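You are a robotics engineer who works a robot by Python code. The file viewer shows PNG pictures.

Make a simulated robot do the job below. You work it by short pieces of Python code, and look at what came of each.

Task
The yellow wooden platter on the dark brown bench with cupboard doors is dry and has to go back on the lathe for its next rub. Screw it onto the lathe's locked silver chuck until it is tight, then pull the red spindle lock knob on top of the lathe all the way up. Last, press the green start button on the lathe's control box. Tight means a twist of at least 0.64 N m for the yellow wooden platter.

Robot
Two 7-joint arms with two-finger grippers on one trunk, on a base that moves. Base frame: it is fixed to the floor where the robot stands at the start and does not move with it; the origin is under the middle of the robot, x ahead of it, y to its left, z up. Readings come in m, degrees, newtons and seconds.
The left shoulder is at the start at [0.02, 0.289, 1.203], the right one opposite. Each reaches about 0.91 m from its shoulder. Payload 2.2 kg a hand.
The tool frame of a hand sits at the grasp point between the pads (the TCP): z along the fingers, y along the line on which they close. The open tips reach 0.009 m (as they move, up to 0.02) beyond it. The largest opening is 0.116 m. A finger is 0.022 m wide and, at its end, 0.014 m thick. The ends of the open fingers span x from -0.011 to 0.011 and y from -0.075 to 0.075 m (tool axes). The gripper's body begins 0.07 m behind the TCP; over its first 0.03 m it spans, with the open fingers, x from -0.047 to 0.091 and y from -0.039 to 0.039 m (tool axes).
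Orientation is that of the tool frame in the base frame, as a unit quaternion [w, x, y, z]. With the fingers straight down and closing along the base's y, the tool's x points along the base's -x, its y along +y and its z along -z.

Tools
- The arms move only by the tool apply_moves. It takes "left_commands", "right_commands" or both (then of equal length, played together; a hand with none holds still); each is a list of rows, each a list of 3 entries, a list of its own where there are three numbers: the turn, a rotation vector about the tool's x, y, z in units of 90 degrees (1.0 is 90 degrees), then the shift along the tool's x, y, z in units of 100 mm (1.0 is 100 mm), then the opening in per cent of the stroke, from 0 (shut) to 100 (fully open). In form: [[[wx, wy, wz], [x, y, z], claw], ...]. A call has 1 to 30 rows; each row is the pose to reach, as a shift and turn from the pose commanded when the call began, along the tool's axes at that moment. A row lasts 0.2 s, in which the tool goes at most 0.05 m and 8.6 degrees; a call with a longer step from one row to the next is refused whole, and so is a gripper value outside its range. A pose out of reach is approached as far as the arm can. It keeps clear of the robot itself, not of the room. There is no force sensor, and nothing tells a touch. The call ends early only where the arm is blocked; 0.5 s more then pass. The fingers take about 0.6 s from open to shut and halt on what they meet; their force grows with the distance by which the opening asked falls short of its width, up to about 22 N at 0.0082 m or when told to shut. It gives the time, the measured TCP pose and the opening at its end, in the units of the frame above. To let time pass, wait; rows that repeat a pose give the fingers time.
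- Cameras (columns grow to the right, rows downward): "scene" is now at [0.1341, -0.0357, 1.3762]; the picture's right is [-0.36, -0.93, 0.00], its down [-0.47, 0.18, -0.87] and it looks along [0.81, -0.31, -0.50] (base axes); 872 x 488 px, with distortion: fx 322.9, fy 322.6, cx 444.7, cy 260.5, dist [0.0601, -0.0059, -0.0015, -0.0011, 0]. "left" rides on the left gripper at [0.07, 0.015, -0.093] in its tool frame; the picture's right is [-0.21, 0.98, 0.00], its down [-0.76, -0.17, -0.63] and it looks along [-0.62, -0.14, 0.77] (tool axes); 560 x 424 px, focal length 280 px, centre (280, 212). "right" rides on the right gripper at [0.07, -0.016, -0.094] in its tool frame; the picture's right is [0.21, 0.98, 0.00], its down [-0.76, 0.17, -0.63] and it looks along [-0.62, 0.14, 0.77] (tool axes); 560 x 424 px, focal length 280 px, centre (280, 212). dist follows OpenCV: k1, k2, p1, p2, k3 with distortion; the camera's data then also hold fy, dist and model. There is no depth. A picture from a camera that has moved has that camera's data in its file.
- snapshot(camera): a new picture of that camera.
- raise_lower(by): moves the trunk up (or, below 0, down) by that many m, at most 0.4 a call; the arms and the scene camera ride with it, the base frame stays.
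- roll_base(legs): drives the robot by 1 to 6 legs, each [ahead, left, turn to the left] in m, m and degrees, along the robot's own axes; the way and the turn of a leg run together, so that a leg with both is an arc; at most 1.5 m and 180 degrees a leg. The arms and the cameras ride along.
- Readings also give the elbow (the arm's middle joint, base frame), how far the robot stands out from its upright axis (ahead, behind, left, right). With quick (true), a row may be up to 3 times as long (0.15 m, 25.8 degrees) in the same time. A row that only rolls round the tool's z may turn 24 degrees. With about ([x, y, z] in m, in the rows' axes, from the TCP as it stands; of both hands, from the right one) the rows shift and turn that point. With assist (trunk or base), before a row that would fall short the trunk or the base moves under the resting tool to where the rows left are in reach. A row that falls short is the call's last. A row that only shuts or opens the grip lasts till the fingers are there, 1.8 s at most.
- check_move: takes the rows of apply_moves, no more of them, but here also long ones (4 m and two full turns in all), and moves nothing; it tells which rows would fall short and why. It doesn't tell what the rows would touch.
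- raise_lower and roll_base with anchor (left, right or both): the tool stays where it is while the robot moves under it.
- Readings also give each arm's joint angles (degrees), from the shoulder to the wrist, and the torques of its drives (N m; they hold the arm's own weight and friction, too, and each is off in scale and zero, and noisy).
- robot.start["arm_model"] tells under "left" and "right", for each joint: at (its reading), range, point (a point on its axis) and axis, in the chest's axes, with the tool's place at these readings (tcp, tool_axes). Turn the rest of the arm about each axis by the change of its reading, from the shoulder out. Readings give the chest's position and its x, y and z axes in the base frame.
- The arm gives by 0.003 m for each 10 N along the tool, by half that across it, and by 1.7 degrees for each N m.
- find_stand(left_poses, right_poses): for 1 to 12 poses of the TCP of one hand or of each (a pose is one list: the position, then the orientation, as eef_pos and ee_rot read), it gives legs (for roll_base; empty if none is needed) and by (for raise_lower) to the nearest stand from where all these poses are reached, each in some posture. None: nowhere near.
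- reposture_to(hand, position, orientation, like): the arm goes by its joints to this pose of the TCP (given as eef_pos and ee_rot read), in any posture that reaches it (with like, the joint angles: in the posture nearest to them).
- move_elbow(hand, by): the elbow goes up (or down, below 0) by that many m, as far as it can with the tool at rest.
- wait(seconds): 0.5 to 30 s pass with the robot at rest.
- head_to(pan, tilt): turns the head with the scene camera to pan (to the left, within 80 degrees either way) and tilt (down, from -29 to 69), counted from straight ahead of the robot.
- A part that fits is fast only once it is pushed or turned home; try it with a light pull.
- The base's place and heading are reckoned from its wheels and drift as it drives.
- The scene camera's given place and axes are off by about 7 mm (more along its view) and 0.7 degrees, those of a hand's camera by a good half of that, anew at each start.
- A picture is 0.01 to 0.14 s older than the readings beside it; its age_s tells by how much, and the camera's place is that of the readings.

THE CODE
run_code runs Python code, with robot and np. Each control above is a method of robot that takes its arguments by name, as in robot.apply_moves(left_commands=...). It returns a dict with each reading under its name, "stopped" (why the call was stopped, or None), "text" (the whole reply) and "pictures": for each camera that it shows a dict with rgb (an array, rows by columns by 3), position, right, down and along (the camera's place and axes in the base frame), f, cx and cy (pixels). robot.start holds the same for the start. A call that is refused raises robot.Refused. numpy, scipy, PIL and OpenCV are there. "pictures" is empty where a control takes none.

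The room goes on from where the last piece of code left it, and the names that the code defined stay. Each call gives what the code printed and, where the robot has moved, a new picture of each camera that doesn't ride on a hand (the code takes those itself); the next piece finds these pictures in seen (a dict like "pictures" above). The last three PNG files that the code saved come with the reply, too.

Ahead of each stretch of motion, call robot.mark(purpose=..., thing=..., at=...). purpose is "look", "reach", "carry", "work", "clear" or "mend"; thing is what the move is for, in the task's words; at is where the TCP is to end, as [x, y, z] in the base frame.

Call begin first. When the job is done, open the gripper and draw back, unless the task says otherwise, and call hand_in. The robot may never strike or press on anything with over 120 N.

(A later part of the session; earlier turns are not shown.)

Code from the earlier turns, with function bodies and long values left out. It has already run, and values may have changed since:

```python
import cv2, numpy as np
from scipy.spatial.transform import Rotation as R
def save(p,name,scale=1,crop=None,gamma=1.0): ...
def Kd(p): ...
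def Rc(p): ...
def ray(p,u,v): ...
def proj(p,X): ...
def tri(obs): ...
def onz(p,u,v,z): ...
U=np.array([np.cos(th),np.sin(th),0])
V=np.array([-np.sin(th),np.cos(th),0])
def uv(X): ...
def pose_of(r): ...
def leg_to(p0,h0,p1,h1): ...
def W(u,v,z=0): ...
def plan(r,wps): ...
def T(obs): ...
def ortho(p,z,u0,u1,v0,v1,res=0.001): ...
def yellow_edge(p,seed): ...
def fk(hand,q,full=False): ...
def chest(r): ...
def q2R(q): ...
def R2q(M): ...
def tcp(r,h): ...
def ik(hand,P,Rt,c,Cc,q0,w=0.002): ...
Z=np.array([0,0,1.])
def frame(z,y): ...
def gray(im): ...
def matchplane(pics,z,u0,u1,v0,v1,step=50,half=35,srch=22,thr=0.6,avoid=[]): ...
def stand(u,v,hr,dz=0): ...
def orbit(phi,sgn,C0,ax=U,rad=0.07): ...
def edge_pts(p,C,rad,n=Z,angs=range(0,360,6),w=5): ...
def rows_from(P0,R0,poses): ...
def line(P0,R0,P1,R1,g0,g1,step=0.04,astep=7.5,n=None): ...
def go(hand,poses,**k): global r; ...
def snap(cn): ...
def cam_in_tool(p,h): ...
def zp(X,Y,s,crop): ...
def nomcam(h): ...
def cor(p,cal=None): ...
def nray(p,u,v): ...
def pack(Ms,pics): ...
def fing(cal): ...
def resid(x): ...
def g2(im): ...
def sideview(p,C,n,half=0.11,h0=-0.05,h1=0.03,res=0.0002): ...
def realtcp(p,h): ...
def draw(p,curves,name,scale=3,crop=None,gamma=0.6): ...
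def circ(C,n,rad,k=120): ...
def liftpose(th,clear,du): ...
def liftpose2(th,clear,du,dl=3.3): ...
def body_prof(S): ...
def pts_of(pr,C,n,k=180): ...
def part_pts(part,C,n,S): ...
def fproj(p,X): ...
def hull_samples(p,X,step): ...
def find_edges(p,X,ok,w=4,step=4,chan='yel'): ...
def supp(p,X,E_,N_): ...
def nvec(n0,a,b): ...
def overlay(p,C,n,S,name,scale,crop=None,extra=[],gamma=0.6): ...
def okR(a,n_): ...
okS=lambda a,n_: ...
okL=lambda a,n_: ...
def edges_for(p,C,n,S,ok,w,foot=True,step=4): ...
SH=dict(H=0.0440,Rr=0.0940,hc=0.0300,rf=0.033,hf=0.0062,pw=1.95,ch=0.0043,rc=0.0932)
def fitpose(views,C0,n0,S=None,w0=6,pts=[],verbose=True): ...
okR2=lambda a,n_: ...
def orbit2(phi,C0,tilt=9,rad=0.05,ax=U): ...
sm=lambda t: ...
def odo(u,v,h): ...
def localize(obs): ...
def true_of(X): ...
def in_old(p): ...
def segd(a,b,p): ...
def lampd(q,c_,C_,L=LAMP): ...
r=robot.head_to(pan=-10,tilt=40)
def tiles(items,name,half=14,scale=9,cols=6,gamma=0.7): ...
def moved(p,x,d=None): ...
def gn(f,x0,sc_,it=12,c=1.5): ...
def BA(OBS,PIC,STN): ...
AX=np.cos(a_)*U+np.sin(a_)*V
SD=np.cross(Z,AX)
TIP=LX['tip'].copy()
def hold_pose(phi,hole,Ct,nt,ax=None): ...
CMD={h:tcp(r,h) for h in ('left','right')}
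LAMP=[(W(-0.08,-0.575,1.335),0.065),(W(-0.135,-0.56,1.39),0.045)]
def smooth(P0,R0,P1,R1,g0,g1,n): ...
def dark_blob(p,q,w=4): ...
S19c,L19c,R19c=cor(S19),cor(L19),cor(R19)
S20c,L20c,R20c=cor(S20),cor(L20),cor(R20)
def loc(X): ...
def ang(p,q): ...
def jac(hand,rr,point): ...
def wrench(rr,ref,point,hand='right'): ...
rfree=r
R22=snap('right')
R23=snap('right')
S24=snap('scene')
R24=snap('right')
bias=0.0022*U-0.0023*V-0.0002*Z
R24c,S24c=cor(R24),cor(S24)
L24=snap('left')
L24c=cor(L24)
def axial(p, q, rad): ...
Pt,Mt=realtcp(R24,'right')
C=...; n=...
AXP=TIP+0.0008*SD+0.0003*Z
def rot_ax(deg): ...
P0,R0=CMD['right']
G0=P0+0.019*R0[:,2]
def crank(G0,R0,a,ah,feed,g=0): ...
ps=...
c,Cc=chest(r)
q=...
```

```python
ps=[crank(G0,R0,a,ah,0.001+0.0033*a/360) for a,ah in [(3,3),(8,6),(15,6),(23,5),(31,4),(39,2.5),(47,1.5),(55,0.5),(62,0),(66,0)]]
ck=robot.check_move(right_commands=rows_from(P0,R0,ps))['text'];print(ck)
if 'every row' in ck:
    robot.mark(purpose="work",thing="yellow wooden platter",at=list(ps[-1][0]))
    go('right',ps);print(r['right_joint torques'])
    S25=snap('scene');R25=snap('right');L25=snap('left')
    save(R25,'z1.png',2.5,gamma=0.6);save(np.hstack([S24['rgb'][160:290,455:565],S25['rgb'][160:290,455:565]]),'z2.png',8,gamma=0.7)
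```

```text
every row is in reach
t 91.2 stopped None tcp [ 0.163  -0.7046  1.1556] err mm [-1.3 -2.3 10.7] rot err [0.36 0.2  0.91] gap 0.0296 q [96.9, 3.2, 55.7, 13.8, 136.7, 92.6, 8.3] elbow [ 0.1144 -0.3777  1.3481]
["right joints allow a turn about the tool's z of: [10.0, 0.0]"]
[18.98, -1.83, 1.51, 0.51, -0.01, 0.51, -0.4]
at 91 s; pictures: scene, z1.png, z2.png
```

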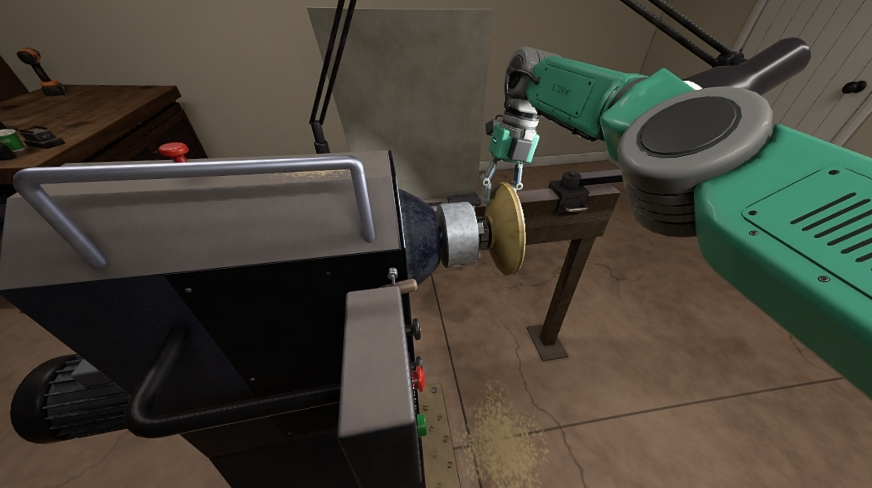

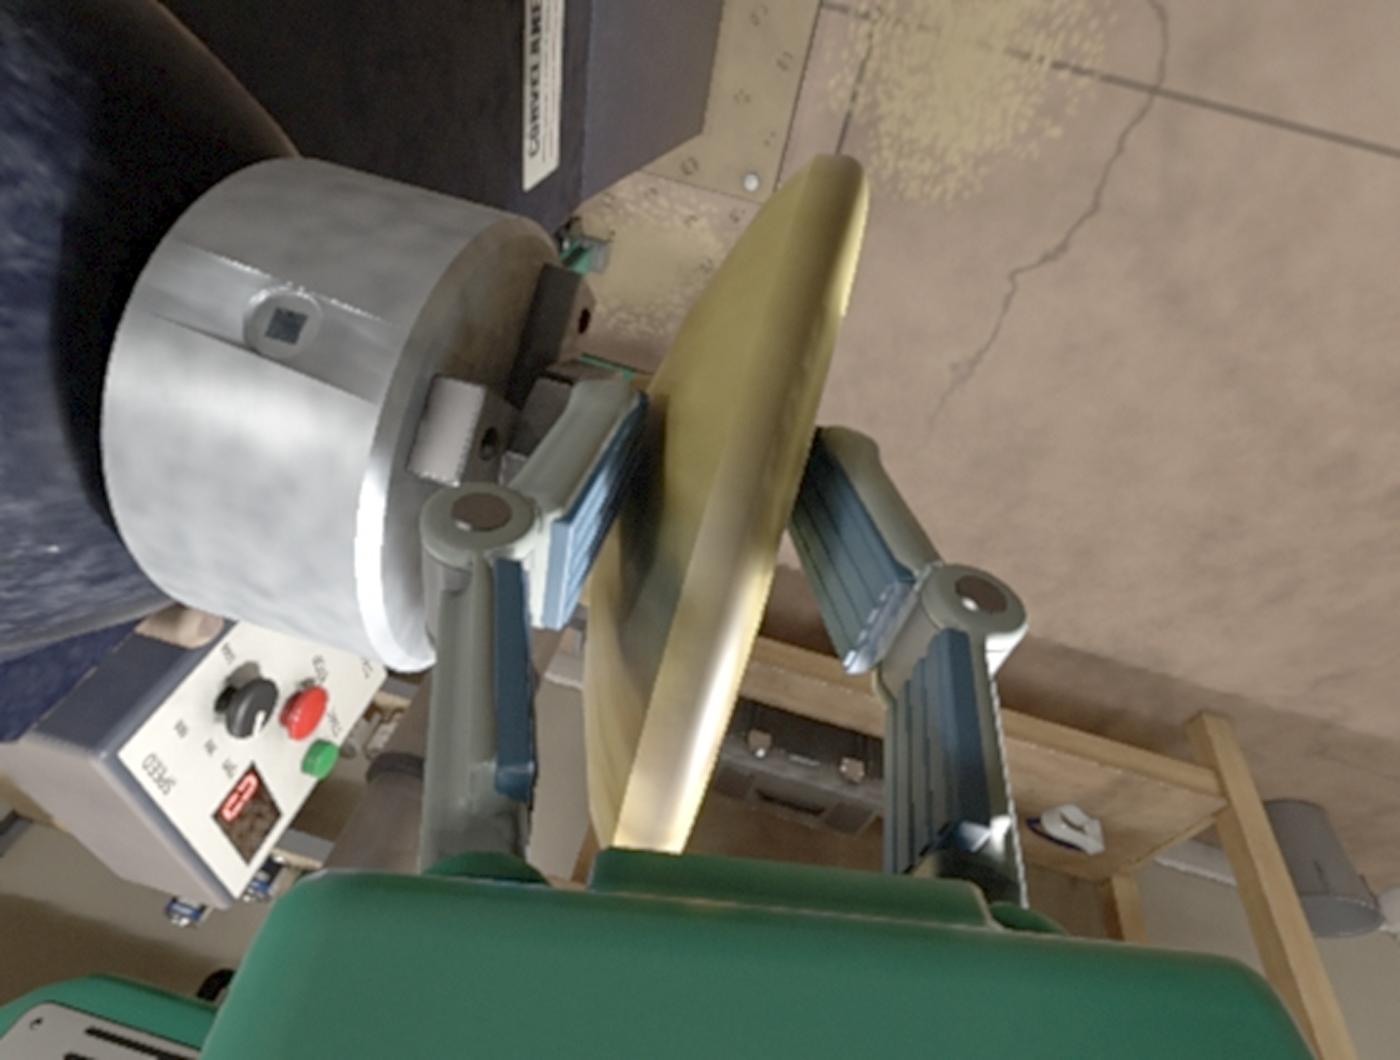

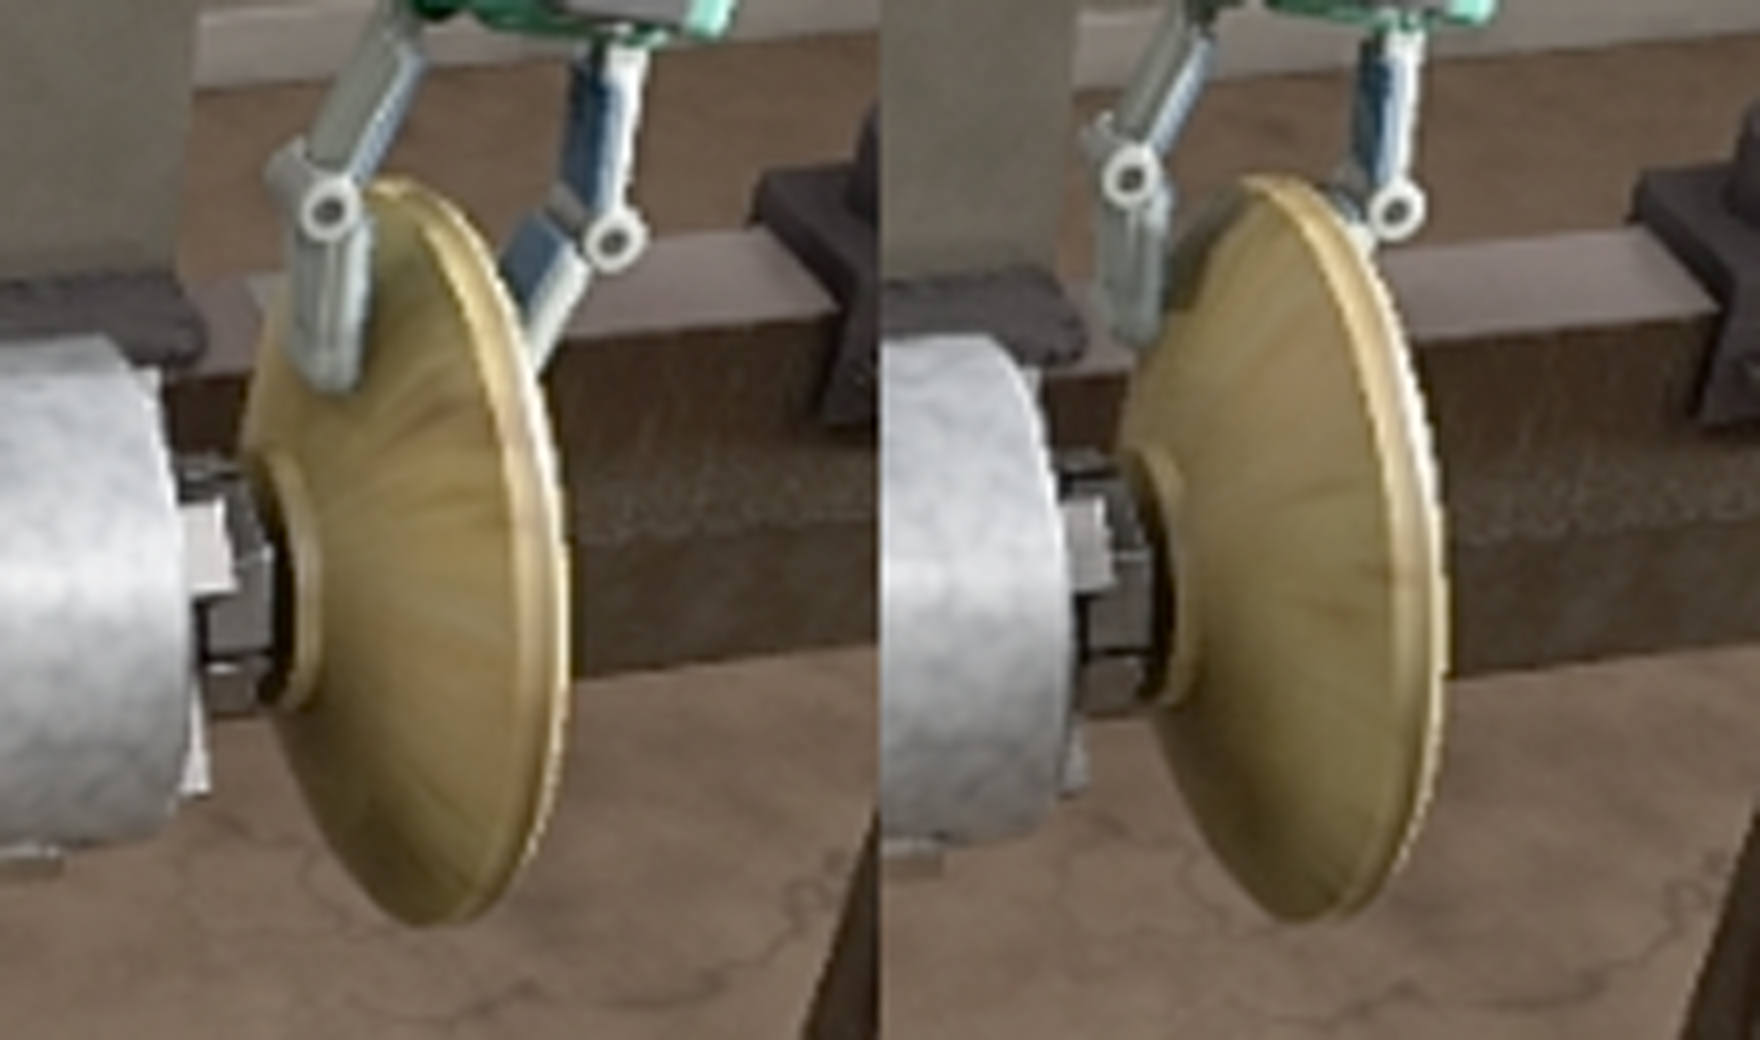

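```python
def unwrap(p,axial0=0.0135,r0=0.045,r1=0.09):
    pr=body_prof(SH)[:12];rs=np.linspace(r0,r1,46);hs_=np.interp(rs,pr[:,0],pr[:,1]);th_=np.radians(np.arange(-90,200,0.5))
    X=AXP+(axial0-hs_)[:,None,None]*AX+rs[:,None,None]*(np.cos(th_)[None,:,None]*SD+np.sin(th_)[None,:,None]*Z)
    q=proj(p,X.reshape(-1,3)).reshape(len(rs),len(th_),2).astype(np.float32)
    return cv2.remap(p['rgb'],q[...,0],q[...,1],cv2.INTER_CUBIC)
S25c,L25c=cor(S25),cor(L25)
save(np.vstack([unwrap(p) for p in (S24c,S25c,L24c,L25c)]),'z3.png',3,gamma=0.7)
P0,R0=CMD['right'];r25=r
Pn=P0+0.009*Z-0.002*V
go('right',[(P0+0.005*Z-0.001*V-0.001*AX,R0,0),(Pn-0.003*AX,R0,0),(Pn-0.0045*AX,R0,0)]);print(r['right_joint torques'],wrench(r,r25,tcp(r,'right')[0]))
S26=snap('scene');R26=snap('right');L26=snap('left')
save(np.hstack([R25['rgb'][40:350,130:420],R26['rgb'][40:350,130:420]]),'z1.png',3,gamma=0.6);save(np.hstack([S25['rgb'][160:290,455:565],S26['rgb'][160:290,455:565]]),'z2.png',8,gamma=0.7)
```

```text
t 91.8 stopped None tcp [ 0.1631 -0.7047  1.1555] err mm [ 3.2 -0.5  1.6] rot err [0.31 0.1  0.92] gap 0.0296 q [96.1, 1.8, 55.7, 10.4, 136.6, 94.2, 7.1] elbow [ 0.1261 -0.3812  1.3398]
['right hand out of reach, approached as far as the arm can: row 2 (row 2: the arm is stretched; short by 0.006 m and 0.0 degrees)', "right joints allow a turn about the tool's z of: [160.0, -180.0]"]
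[25.03, -2.59, 2.42, -1.65, 0.88, 0.09, -0.43] (array([ 2.3, -2.3,  9.4]), array([ 6.05, -0.76,  0.91, -2.16,  0.89, -0.42, -0.03]))
at 92 s; pictures: scene, z3.png, z1.png, z2.png
```

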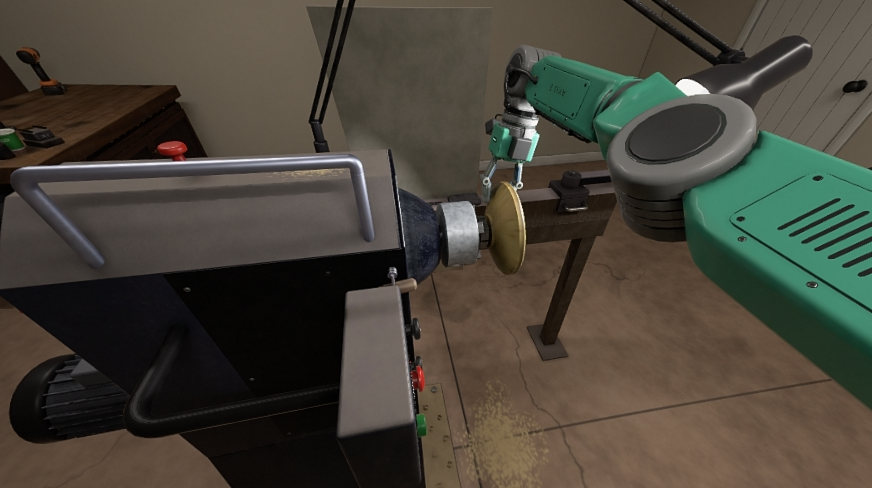

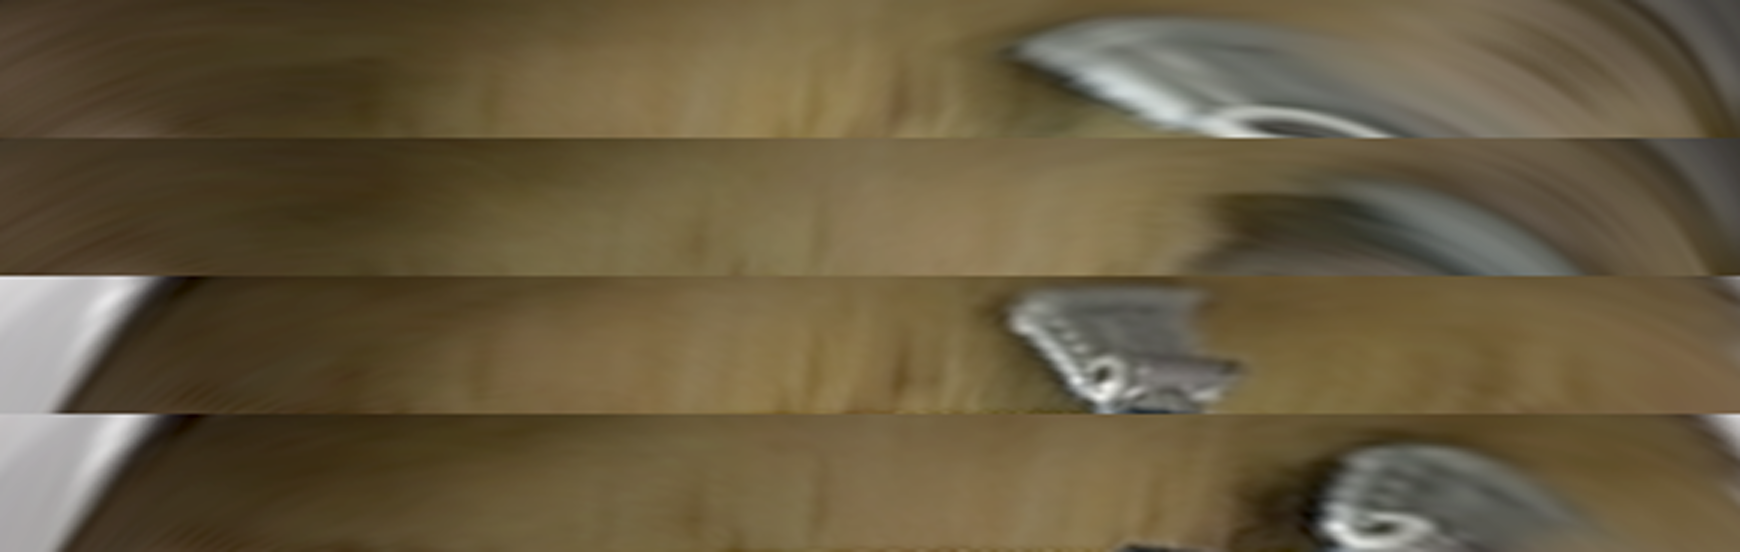

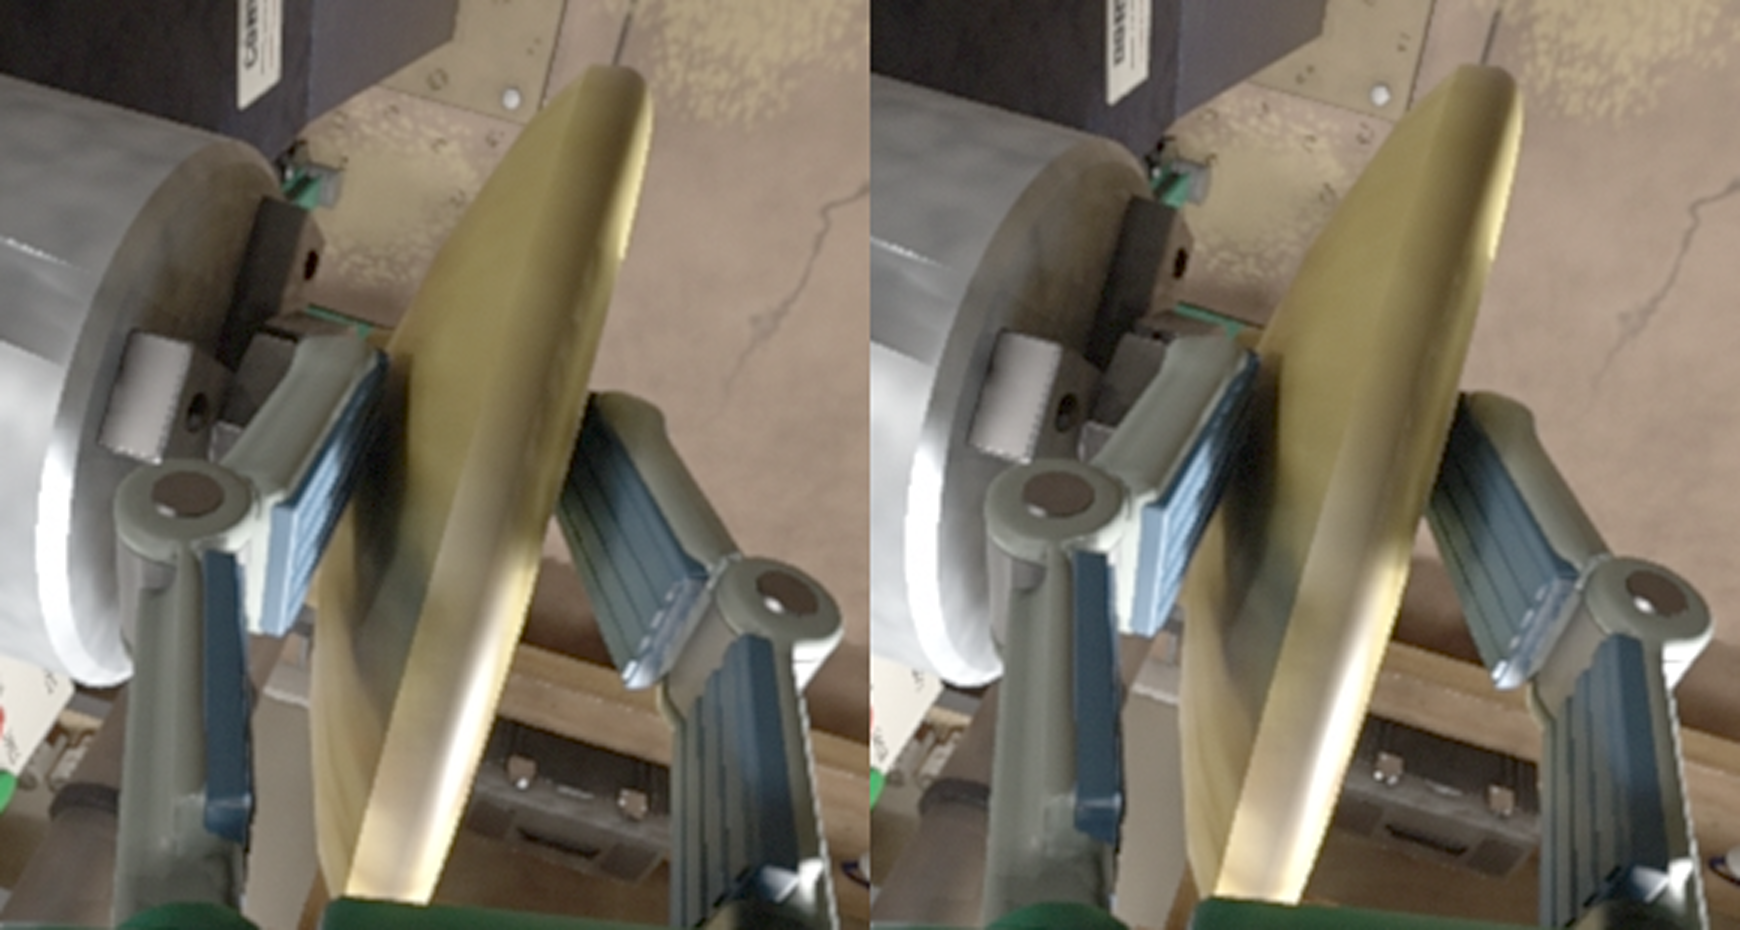

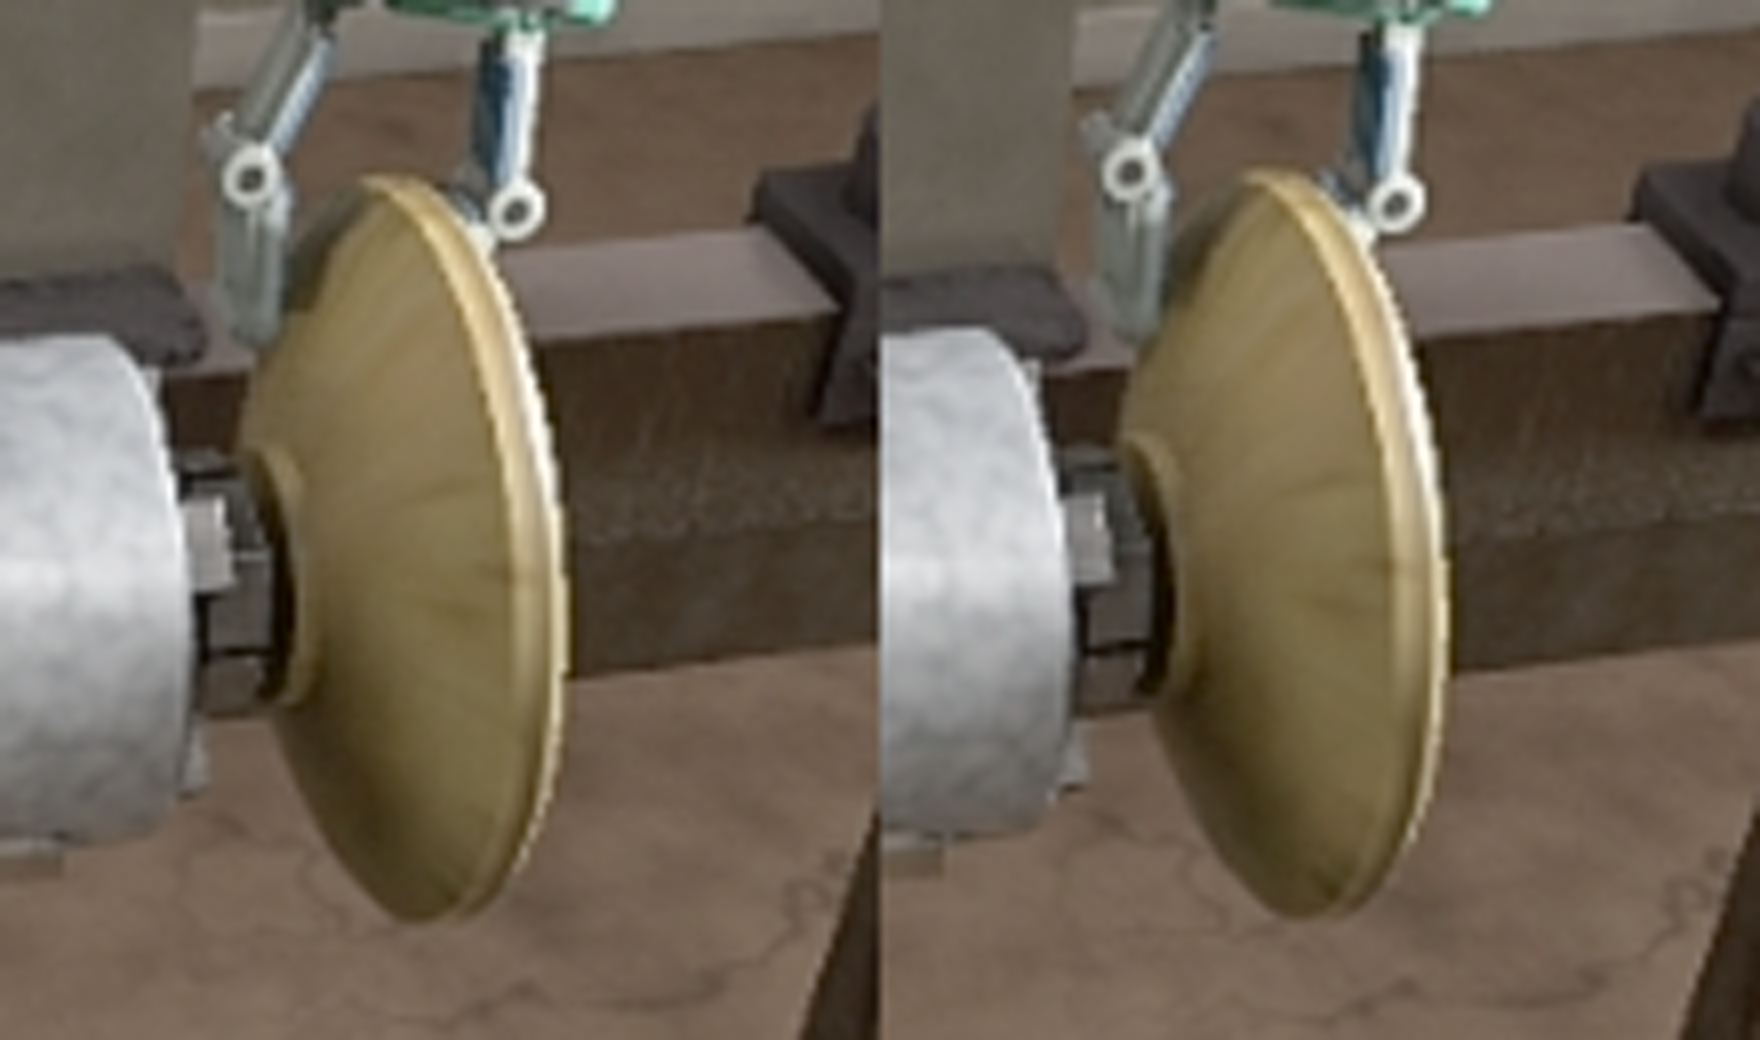

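```python
r26=r
CMD['right']=tcp(r,'right');P0,R0=CMD['right']
go('right',[(P0-0.003*AX+0.002*SD,R0,0),(P0-0.006*AX+0.002*SD,R0,0)]);print(r['right_joint torques'],wrench(r,r26,tcp(r,'right')[0]))
S27=snap('scene');R27=snap('right');L27=snap('left')
save(np.hstack([R26['rgb'][40:350,130:420],R27['rgb'][40:350,130:420]]),'z1.png',3,gamma=0.6);save(np.hstack([S26['rgb'][160:290,455:565],S27['rgb'][160:290,455:565]]),'z2.png',8,gamma=0.7)
```

```text
t 92.5 stopped None tcp [ 0.163  -0.7043  1.1557] err mm [ 5.9 -1.8  0.2] rot err [ 0.18  0.4  -0.2 ] gap 0.0296 q [98.9, 6.5, 56.1, 21.4, 136.1, 89.6, 10.8] elbow [ 0.0942 -0.3748  1.3621]
["right joints allow a turn about the tool's z of: [170.0, -180.0]"]
[23.36, 1.66, 1.16, -2.4, -0.61, 1.69, -0.41] (array([-7.9,  6.4, -0.6]), array([-1.67,  4.25, -1.26, -0.75, -1.49,  1.6 ,  0.02]))
at 92 s; pictures: scene, z1.png, z2.png
```

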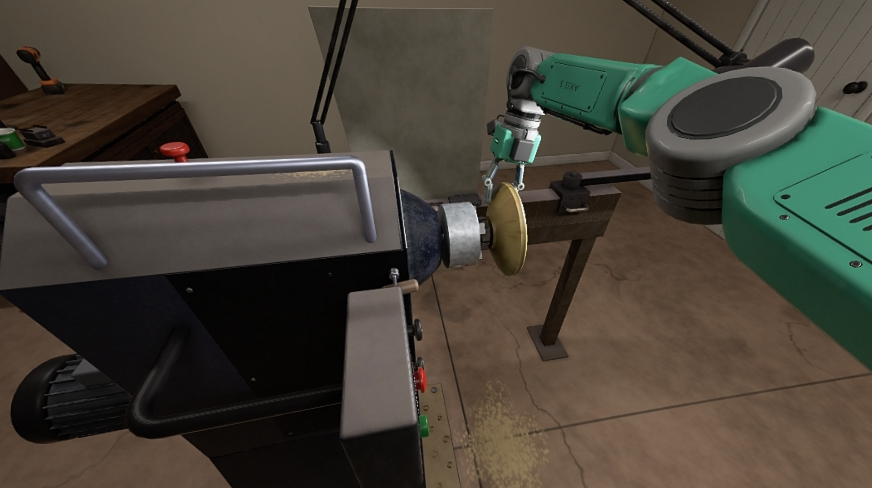

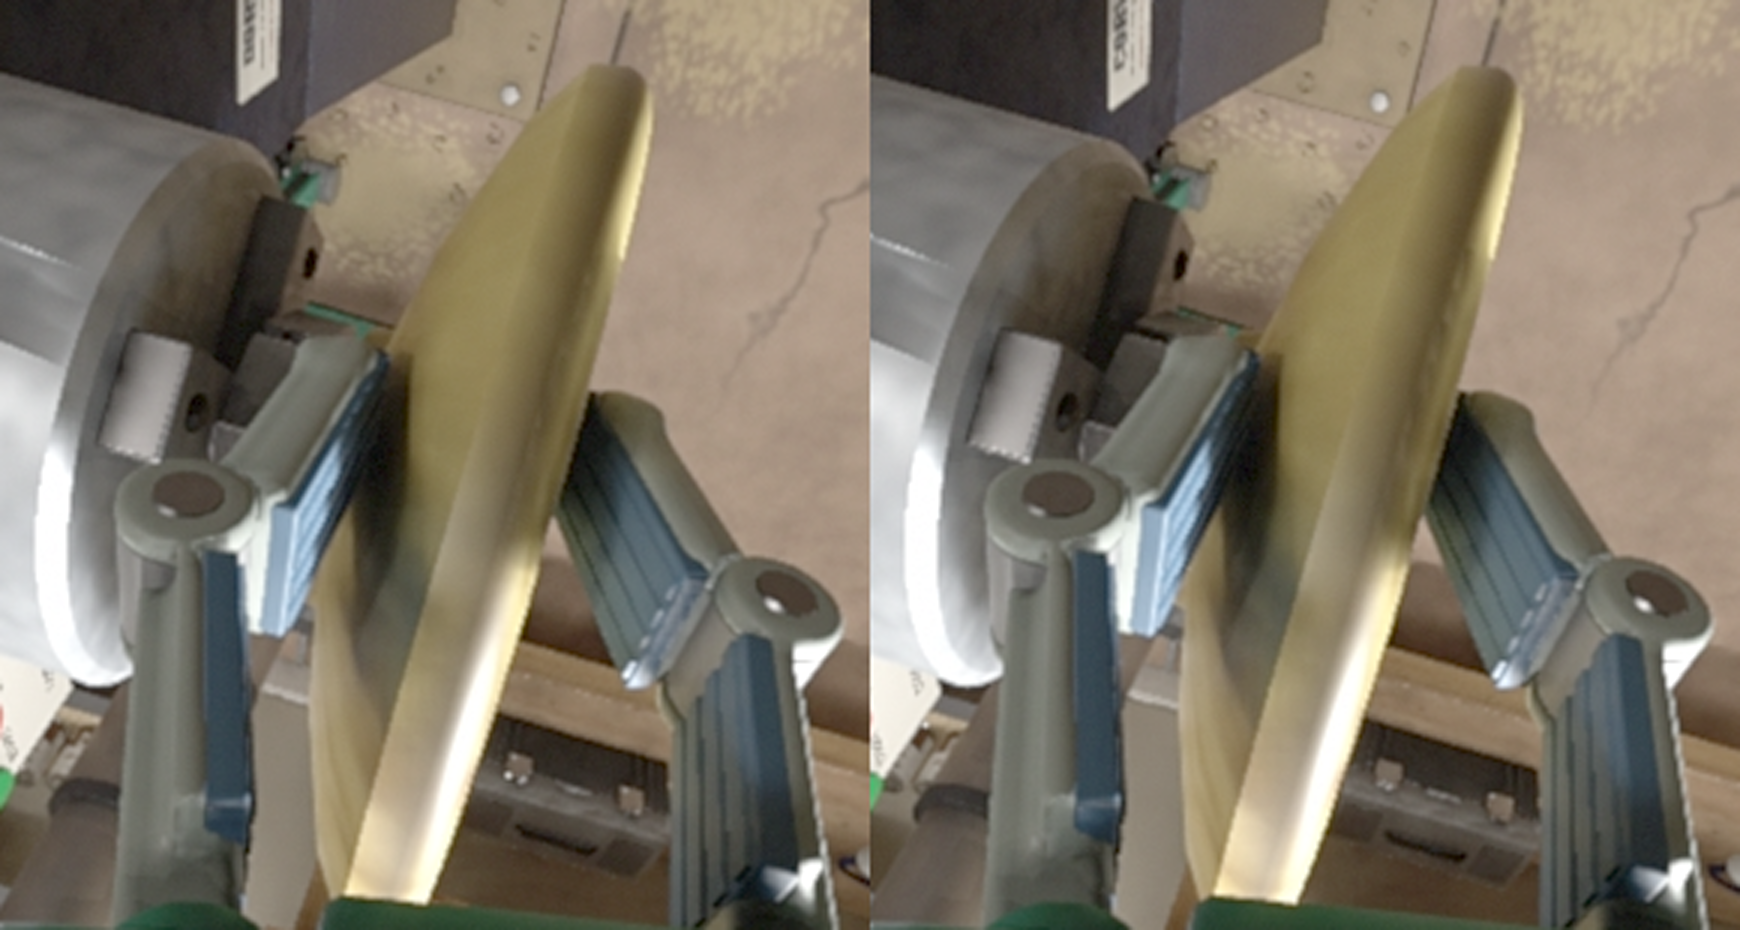

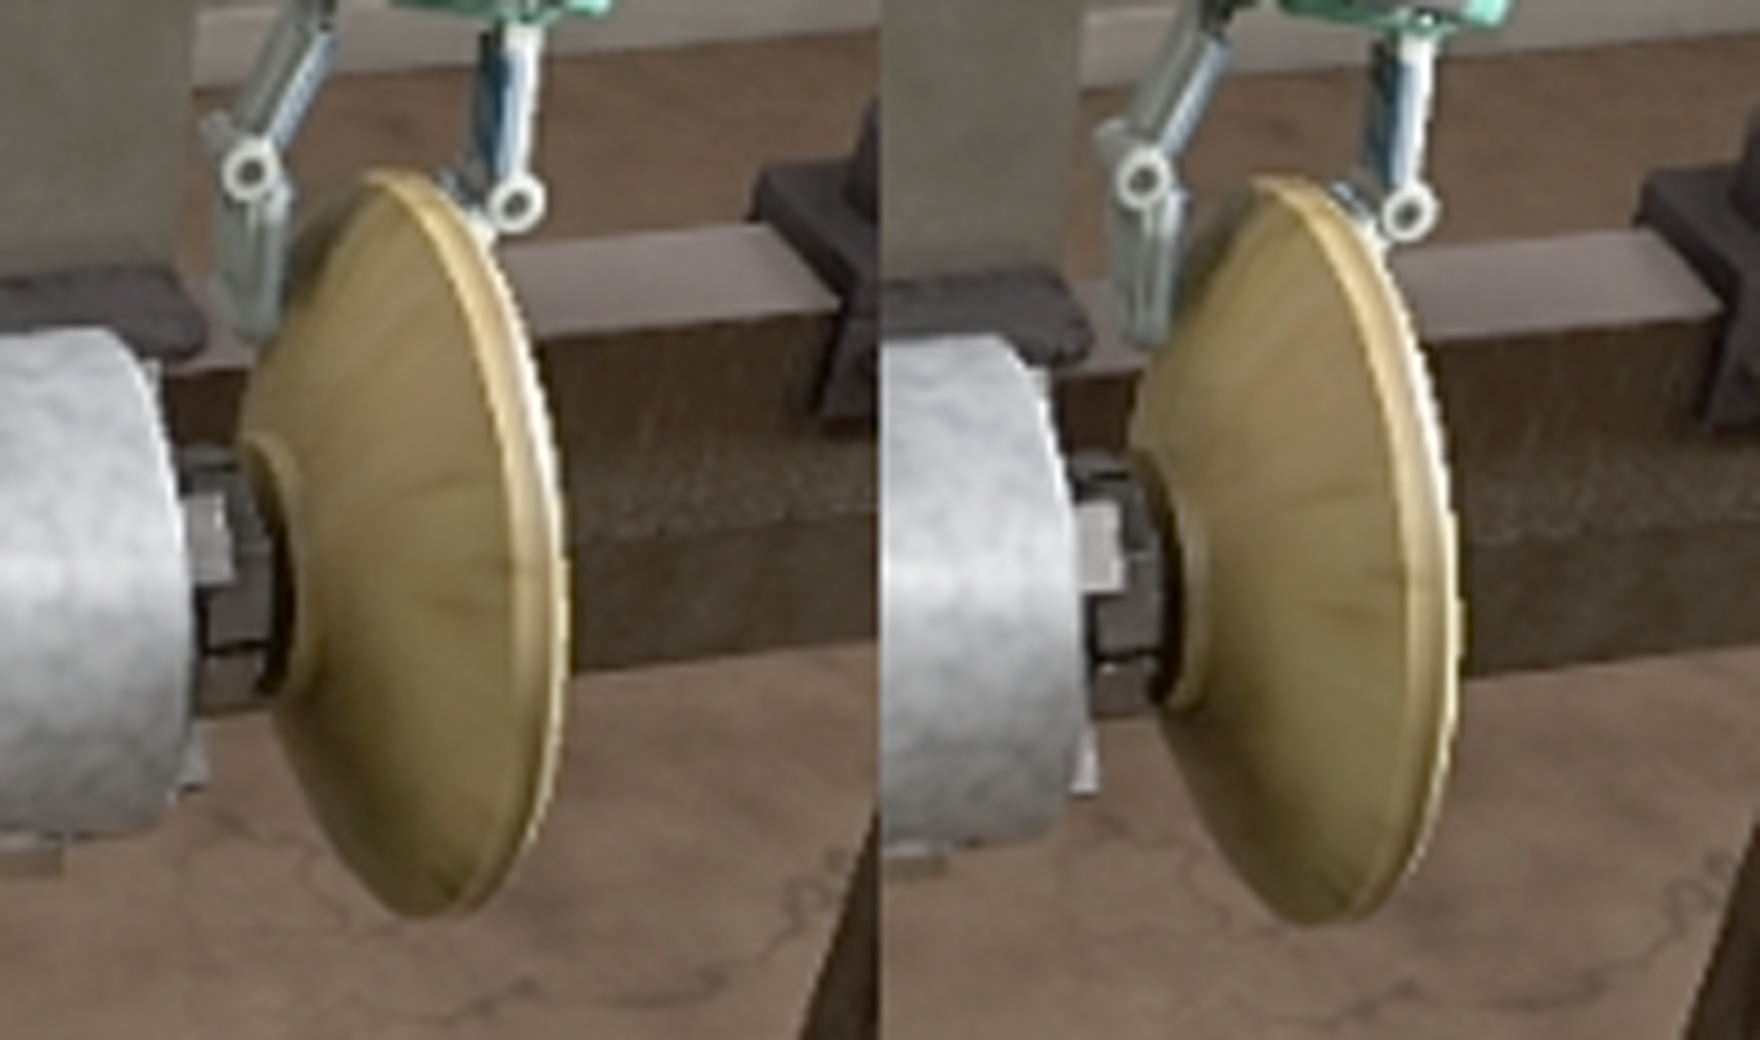

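```python
def opose(phi,rho,foot,tilt=9,g=0,dphi=0):
    e=np.cos(np.radians(phi))*SD+np.sin(np.radians(phi))*Z
    eh=np.cos(np.radians(phi+dphi))*SD+np.sin(np.radians(phi+dphi))*Z
    pr=body_prof(SH)[:12];hb=np.interp(rho,pr[:,0],pr[:,1]);mid=foot-(hb+SH['H'])/2
    z=-np.cos(np.radians(tilt))*eh+np.sin(np.radians(tilt))*AX
    return (AXP+mid*AX+rho*e-0.019*z,frame(z,-AX),g)
def where(rr):
    P,M=tcp(rr,'right');G=P+0.019*M[:,2]-AXP;z=M[:,2]
    return dict(phi=round(np.degrees(np.arctan2(G[2],G@SD)),1),rho=round(np.hypot(G[2],G@SD),4),ax=round(G@AX,4),phih=round(np.degrees(np.arctan2(-z[2],-z@SD)),1),tilt=round(np.degrees(np.arcsin(z@AX)),1))
print(where(r))
FOOT=0.0136
P0,R0=CMD['right']
Pm=P0+0.005*AX
ps=[(Pm,R0,0),(Pm,R0,44)]+[opose(ph,rho,FOOT,11,44,dp) for ph,rho,dp in [(130,0.062,-47),(115,0.066,-33),(100,0.07,-20)]]
print(robot.check_move(right_commands=rows_from(P0,R0,ps))['text'])
back=[opose(ph,0.07,FOOT,9,44) for ph in np.arange(70,-61,-10)]
print(robot.check_move(right_commands=rows_from(P0,R0,ps+back))['text'])
c,Cc=chest(r);q=r['right_joint angles']
for p_ in back:
    q,e1,e2=ik('right',p_[0],p_[1],c,Cc,q);print(q,e1,round(lampd(q,c,Cc,LAMP),3),uv(c+Cc@fk('right',q,True)[2][3]).round(2),uv(c+Cc@fk('right',q,True)[2][5]).round(2))
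```

```text
{'phi': np.float64(144.1), 'rho': np.float64(0.0611), 'ax': np.float64(-0.016), 'phih': np.float64(95.0), 'tilt': np.float64(11.7)}
every row is in reach
every row is in reach
[120.9  33.1  52.   90.7 108.   51.1  45.7] 0.0 0.072 [-0.06 -0.29  1.47] [ 0.13 -0.55  1.38]
[123.6  36.7  48.7 102.2  89.7  42.4  61.3] 0.0 0.084 [-0.08 -0.27  1.48] [ 0.13 -0.51  1.36]
[120.7  41.7  50.9 111.6  64.1  42.3  79.6] 0.0 0.096 [-0.11 -0.27  1.45] [ 0.14 -0.46  1.33]
[114.1  46.4  54.8 118.8  40.1  47.4  93.2] 0.0 0.109 [-0.13 -0.26  1.42] [ 0.14 -0.43  1.29]
[106.3  49.3  57.3 123.4  18.6  53.4 102.8] 0.0 0.124 [-0.14 -0.26  1.38] [ 0.14 -0.4   1.25]
[ 98.3  50.4  58.  125.1  -1.3  59.5 110.1] 0.0 0.141 [-0.15 -0.26  1.34] [ 0.14 -0.38  1.2 ]
[ 90.9  49.7  57.5 123.8 -19.4  65.7 116.2] 0.0 0.155 [-0.14 -0.26  1.31] [ 0.14 -0.36  1.15]
[ 84.5  47.6  56.4 119.6 -35.2  72.2 121.7] 0.0 0.167 [-0.13 -0.27  1.28] [ 0.14 -0.36  1.1 ]
[ 79.   44.3  55.2 112.7 -48.1  79.  126.7] 0.0 0.178 [-0.12 -0.28  1.25] [ 0.14 -0.36  1.05]
[ 74.2  40.   54.5 103.6 -58.2  85.9 131.3] 0.0 0.185 [-0.1  -0.29  1.23] [ 0.14 -0.38  1.  ]
[ 69.9  35.1  54.3  92.4 -65.8  92.8 135.7] 0.0 0.19 [-0.07 -0.3   1.2 ] [ 0.14 -0.4   0.95]
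[ 65.7  29.5  54.7  78.9 -71.2  99.3 140.6] 0.0 0.2 [-0.04 -0.3   1.17] [ 0.14 -0.43  0.91]
[ 61.3  22.8  55.7  62.3 -74.4 105.3 146.6] 0.0 0.22 [-0.   -0.31  1.14] [ 0.13 -0.46  0.88]
[ 55.4  13.2  57.7  38.1 -75.  110.1 156.7] 0.0 0.263 [ 0.06 -0.3   1.1 ] [ 0.13 -0.51  0.85]
at 92 s; pictures: scene
```

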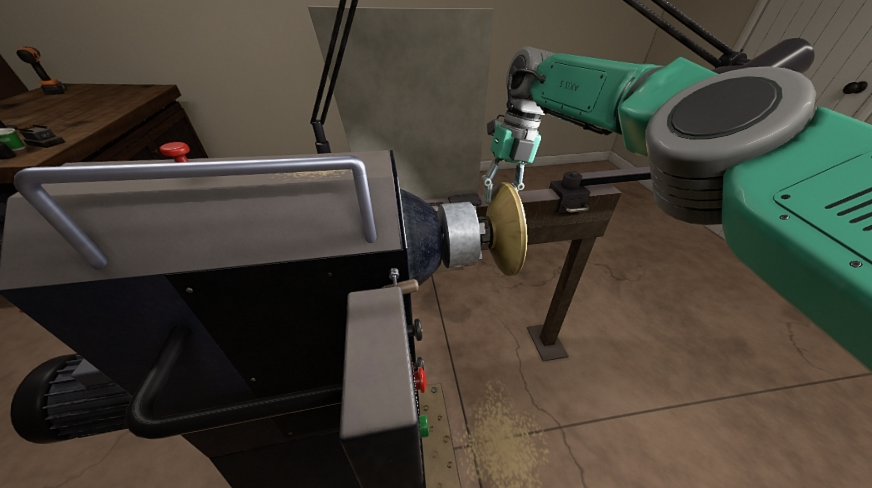

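```python
robot.mark(purpose="work",thing="yellow wooden platter",at=list(opose(-55,0.07,FOOT)[0]))
go('right',[(Pm,R0,0),(Pm,R0,46)]);print(where(r),r['right_joint torques'])
S28=snap('scene');R28=snap('right')
save(np.hstack([R27['rgb'][40:350,130:420],R28['rgb'][40:350,130:420]]),'z1.png',3,gamma=0.6)
```

```text
t 93.6 stopped None tcp [ 0.1641 -0.6989  1.151 ] err mm [ 2.1  3.8 -4.5] rot err [ 0.03  0.08 -1.3 ] gap 0.0518 q [99.2, 7.1, 56.2, 23.7, 135.9, 88.8, 10.8] elbow [ 0.0897 -0.3759  1.3627]
["right joints allow a turn about the tool's z of: [170.0, -180.0]"]
{'phi': np.float64(144.7), 'rho': np.float64(0.0539), 'ax': np.float64(-0.015), 'phih': np.float64(95.3), 'tilt': np.float64(11.6)} [26.3, -1.05, 3.24, -3.42, 0.31, -0.03, 0.08]
at 94 s; pictures: scene, z1.png
```

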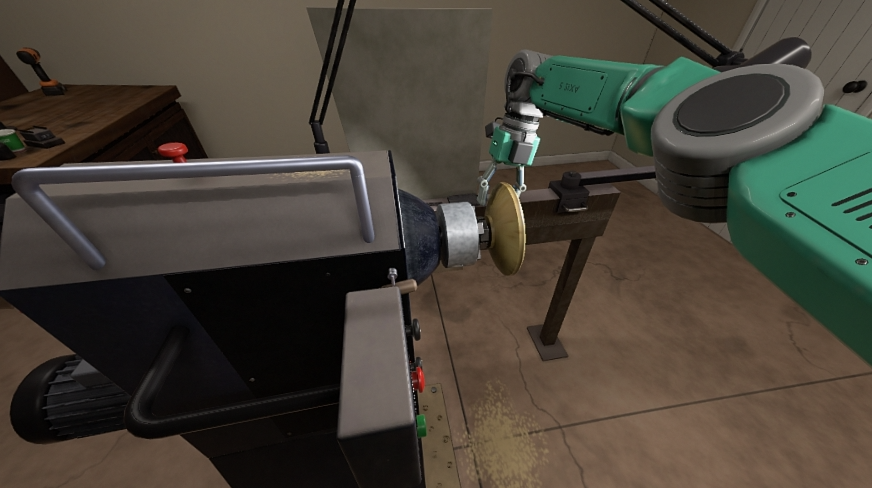

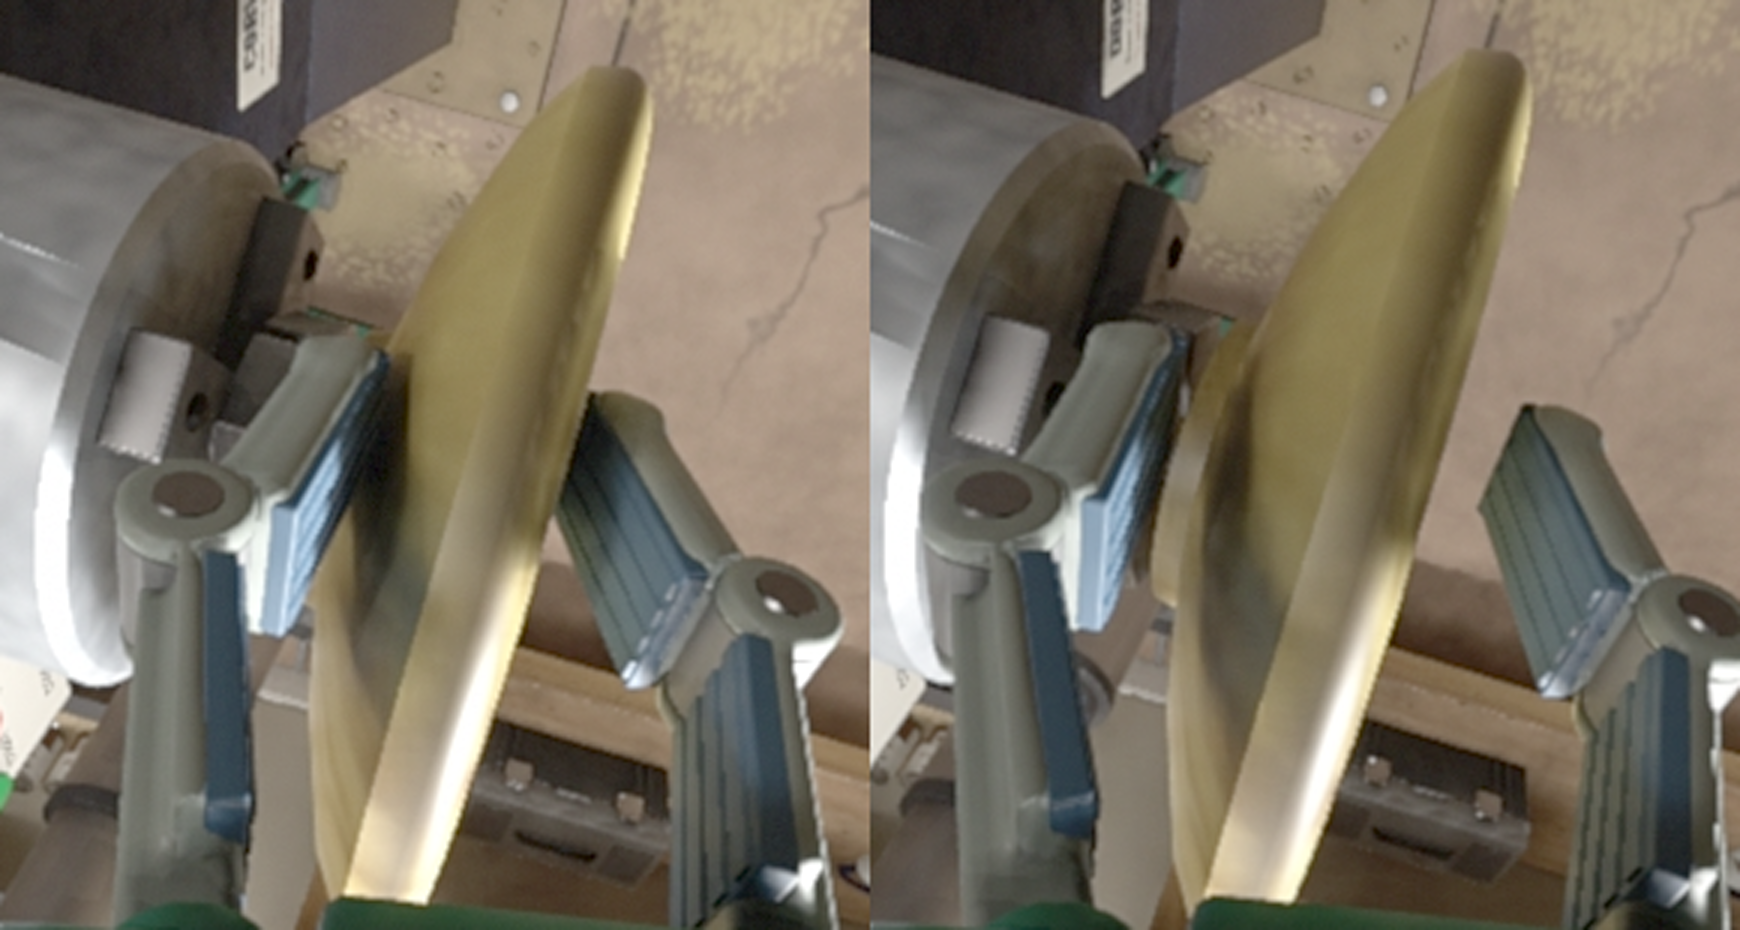

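```python
def resync(hand,pic):
    P,M=tcp(r,hand);P2,M2=realtcp(pic,hand);Mm=M@R.from_rotvec(0.5*R.from_matrix(M.T@M2).as_rotvec()).as_matrix();CMD[hand]=((P+P2)/2,Mm);print('sync diff',(uv(P-P2)*1000).round(1))
resync('right',R28)
def ramp(a0,a1,mx=8.2):
    n=int(np.ceil(abs(a1-a0)/mx))+1;w=np.ones(n);w[0]=w[-1]=0.5
    return a0+(a1-a0)*np.cumsum(w)/w.sum()
phs=ramp(95.3,-55);ps=[]
for i,ph in enumerate(phs):
    k=np.clip((95.3-ph)/55,0,1);off=49.4*(1-k)
    ps.append(opose(ph+off,0.054+0.016*min(1,k*1.6),FOOT,11.6-2.6*k,46-4*k,-off))
print(robot.check_move(right_commands=rows_from(*CMD['right'],ps))['text'])
go('right',ps);print(where(r),r['right_joint torques']);rlow=r
S29=snap('scene');R29=snap('right');L29=snap('left')
save(R29,'z1.png',2.5,gamma=0.6)
```

```text
sync diff [-0.2  2.5 -0.9]
every row is in reach
t 98.8 stopped None tcp [ 0.1626 -0.601   1.0271] err mm [-1.8  1.3 -1.6] rot err [-0.02 -0.39 -0.27] gap 0.0486 q [59.1, 18.9, 56.0, 53.1, -75.1, 108.1, 149.7] elbow [ 0.0219 -0.3003  1.1264]
["right joints allow a turn about the tool's z of: [20.0, -320.0]"]
{'phi': np.float64(-55.0), 'rho': np.float64(0.072), 'ax': np.float64(-0.0193), 'phih': np.float64(-54.6), 'tilt': np.float64(9.0)} [19.53, -0.06, 4.96, 0.05, -0.13, 0.53, 0.11]
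at 99 s; pictures: scene, z1.png
```

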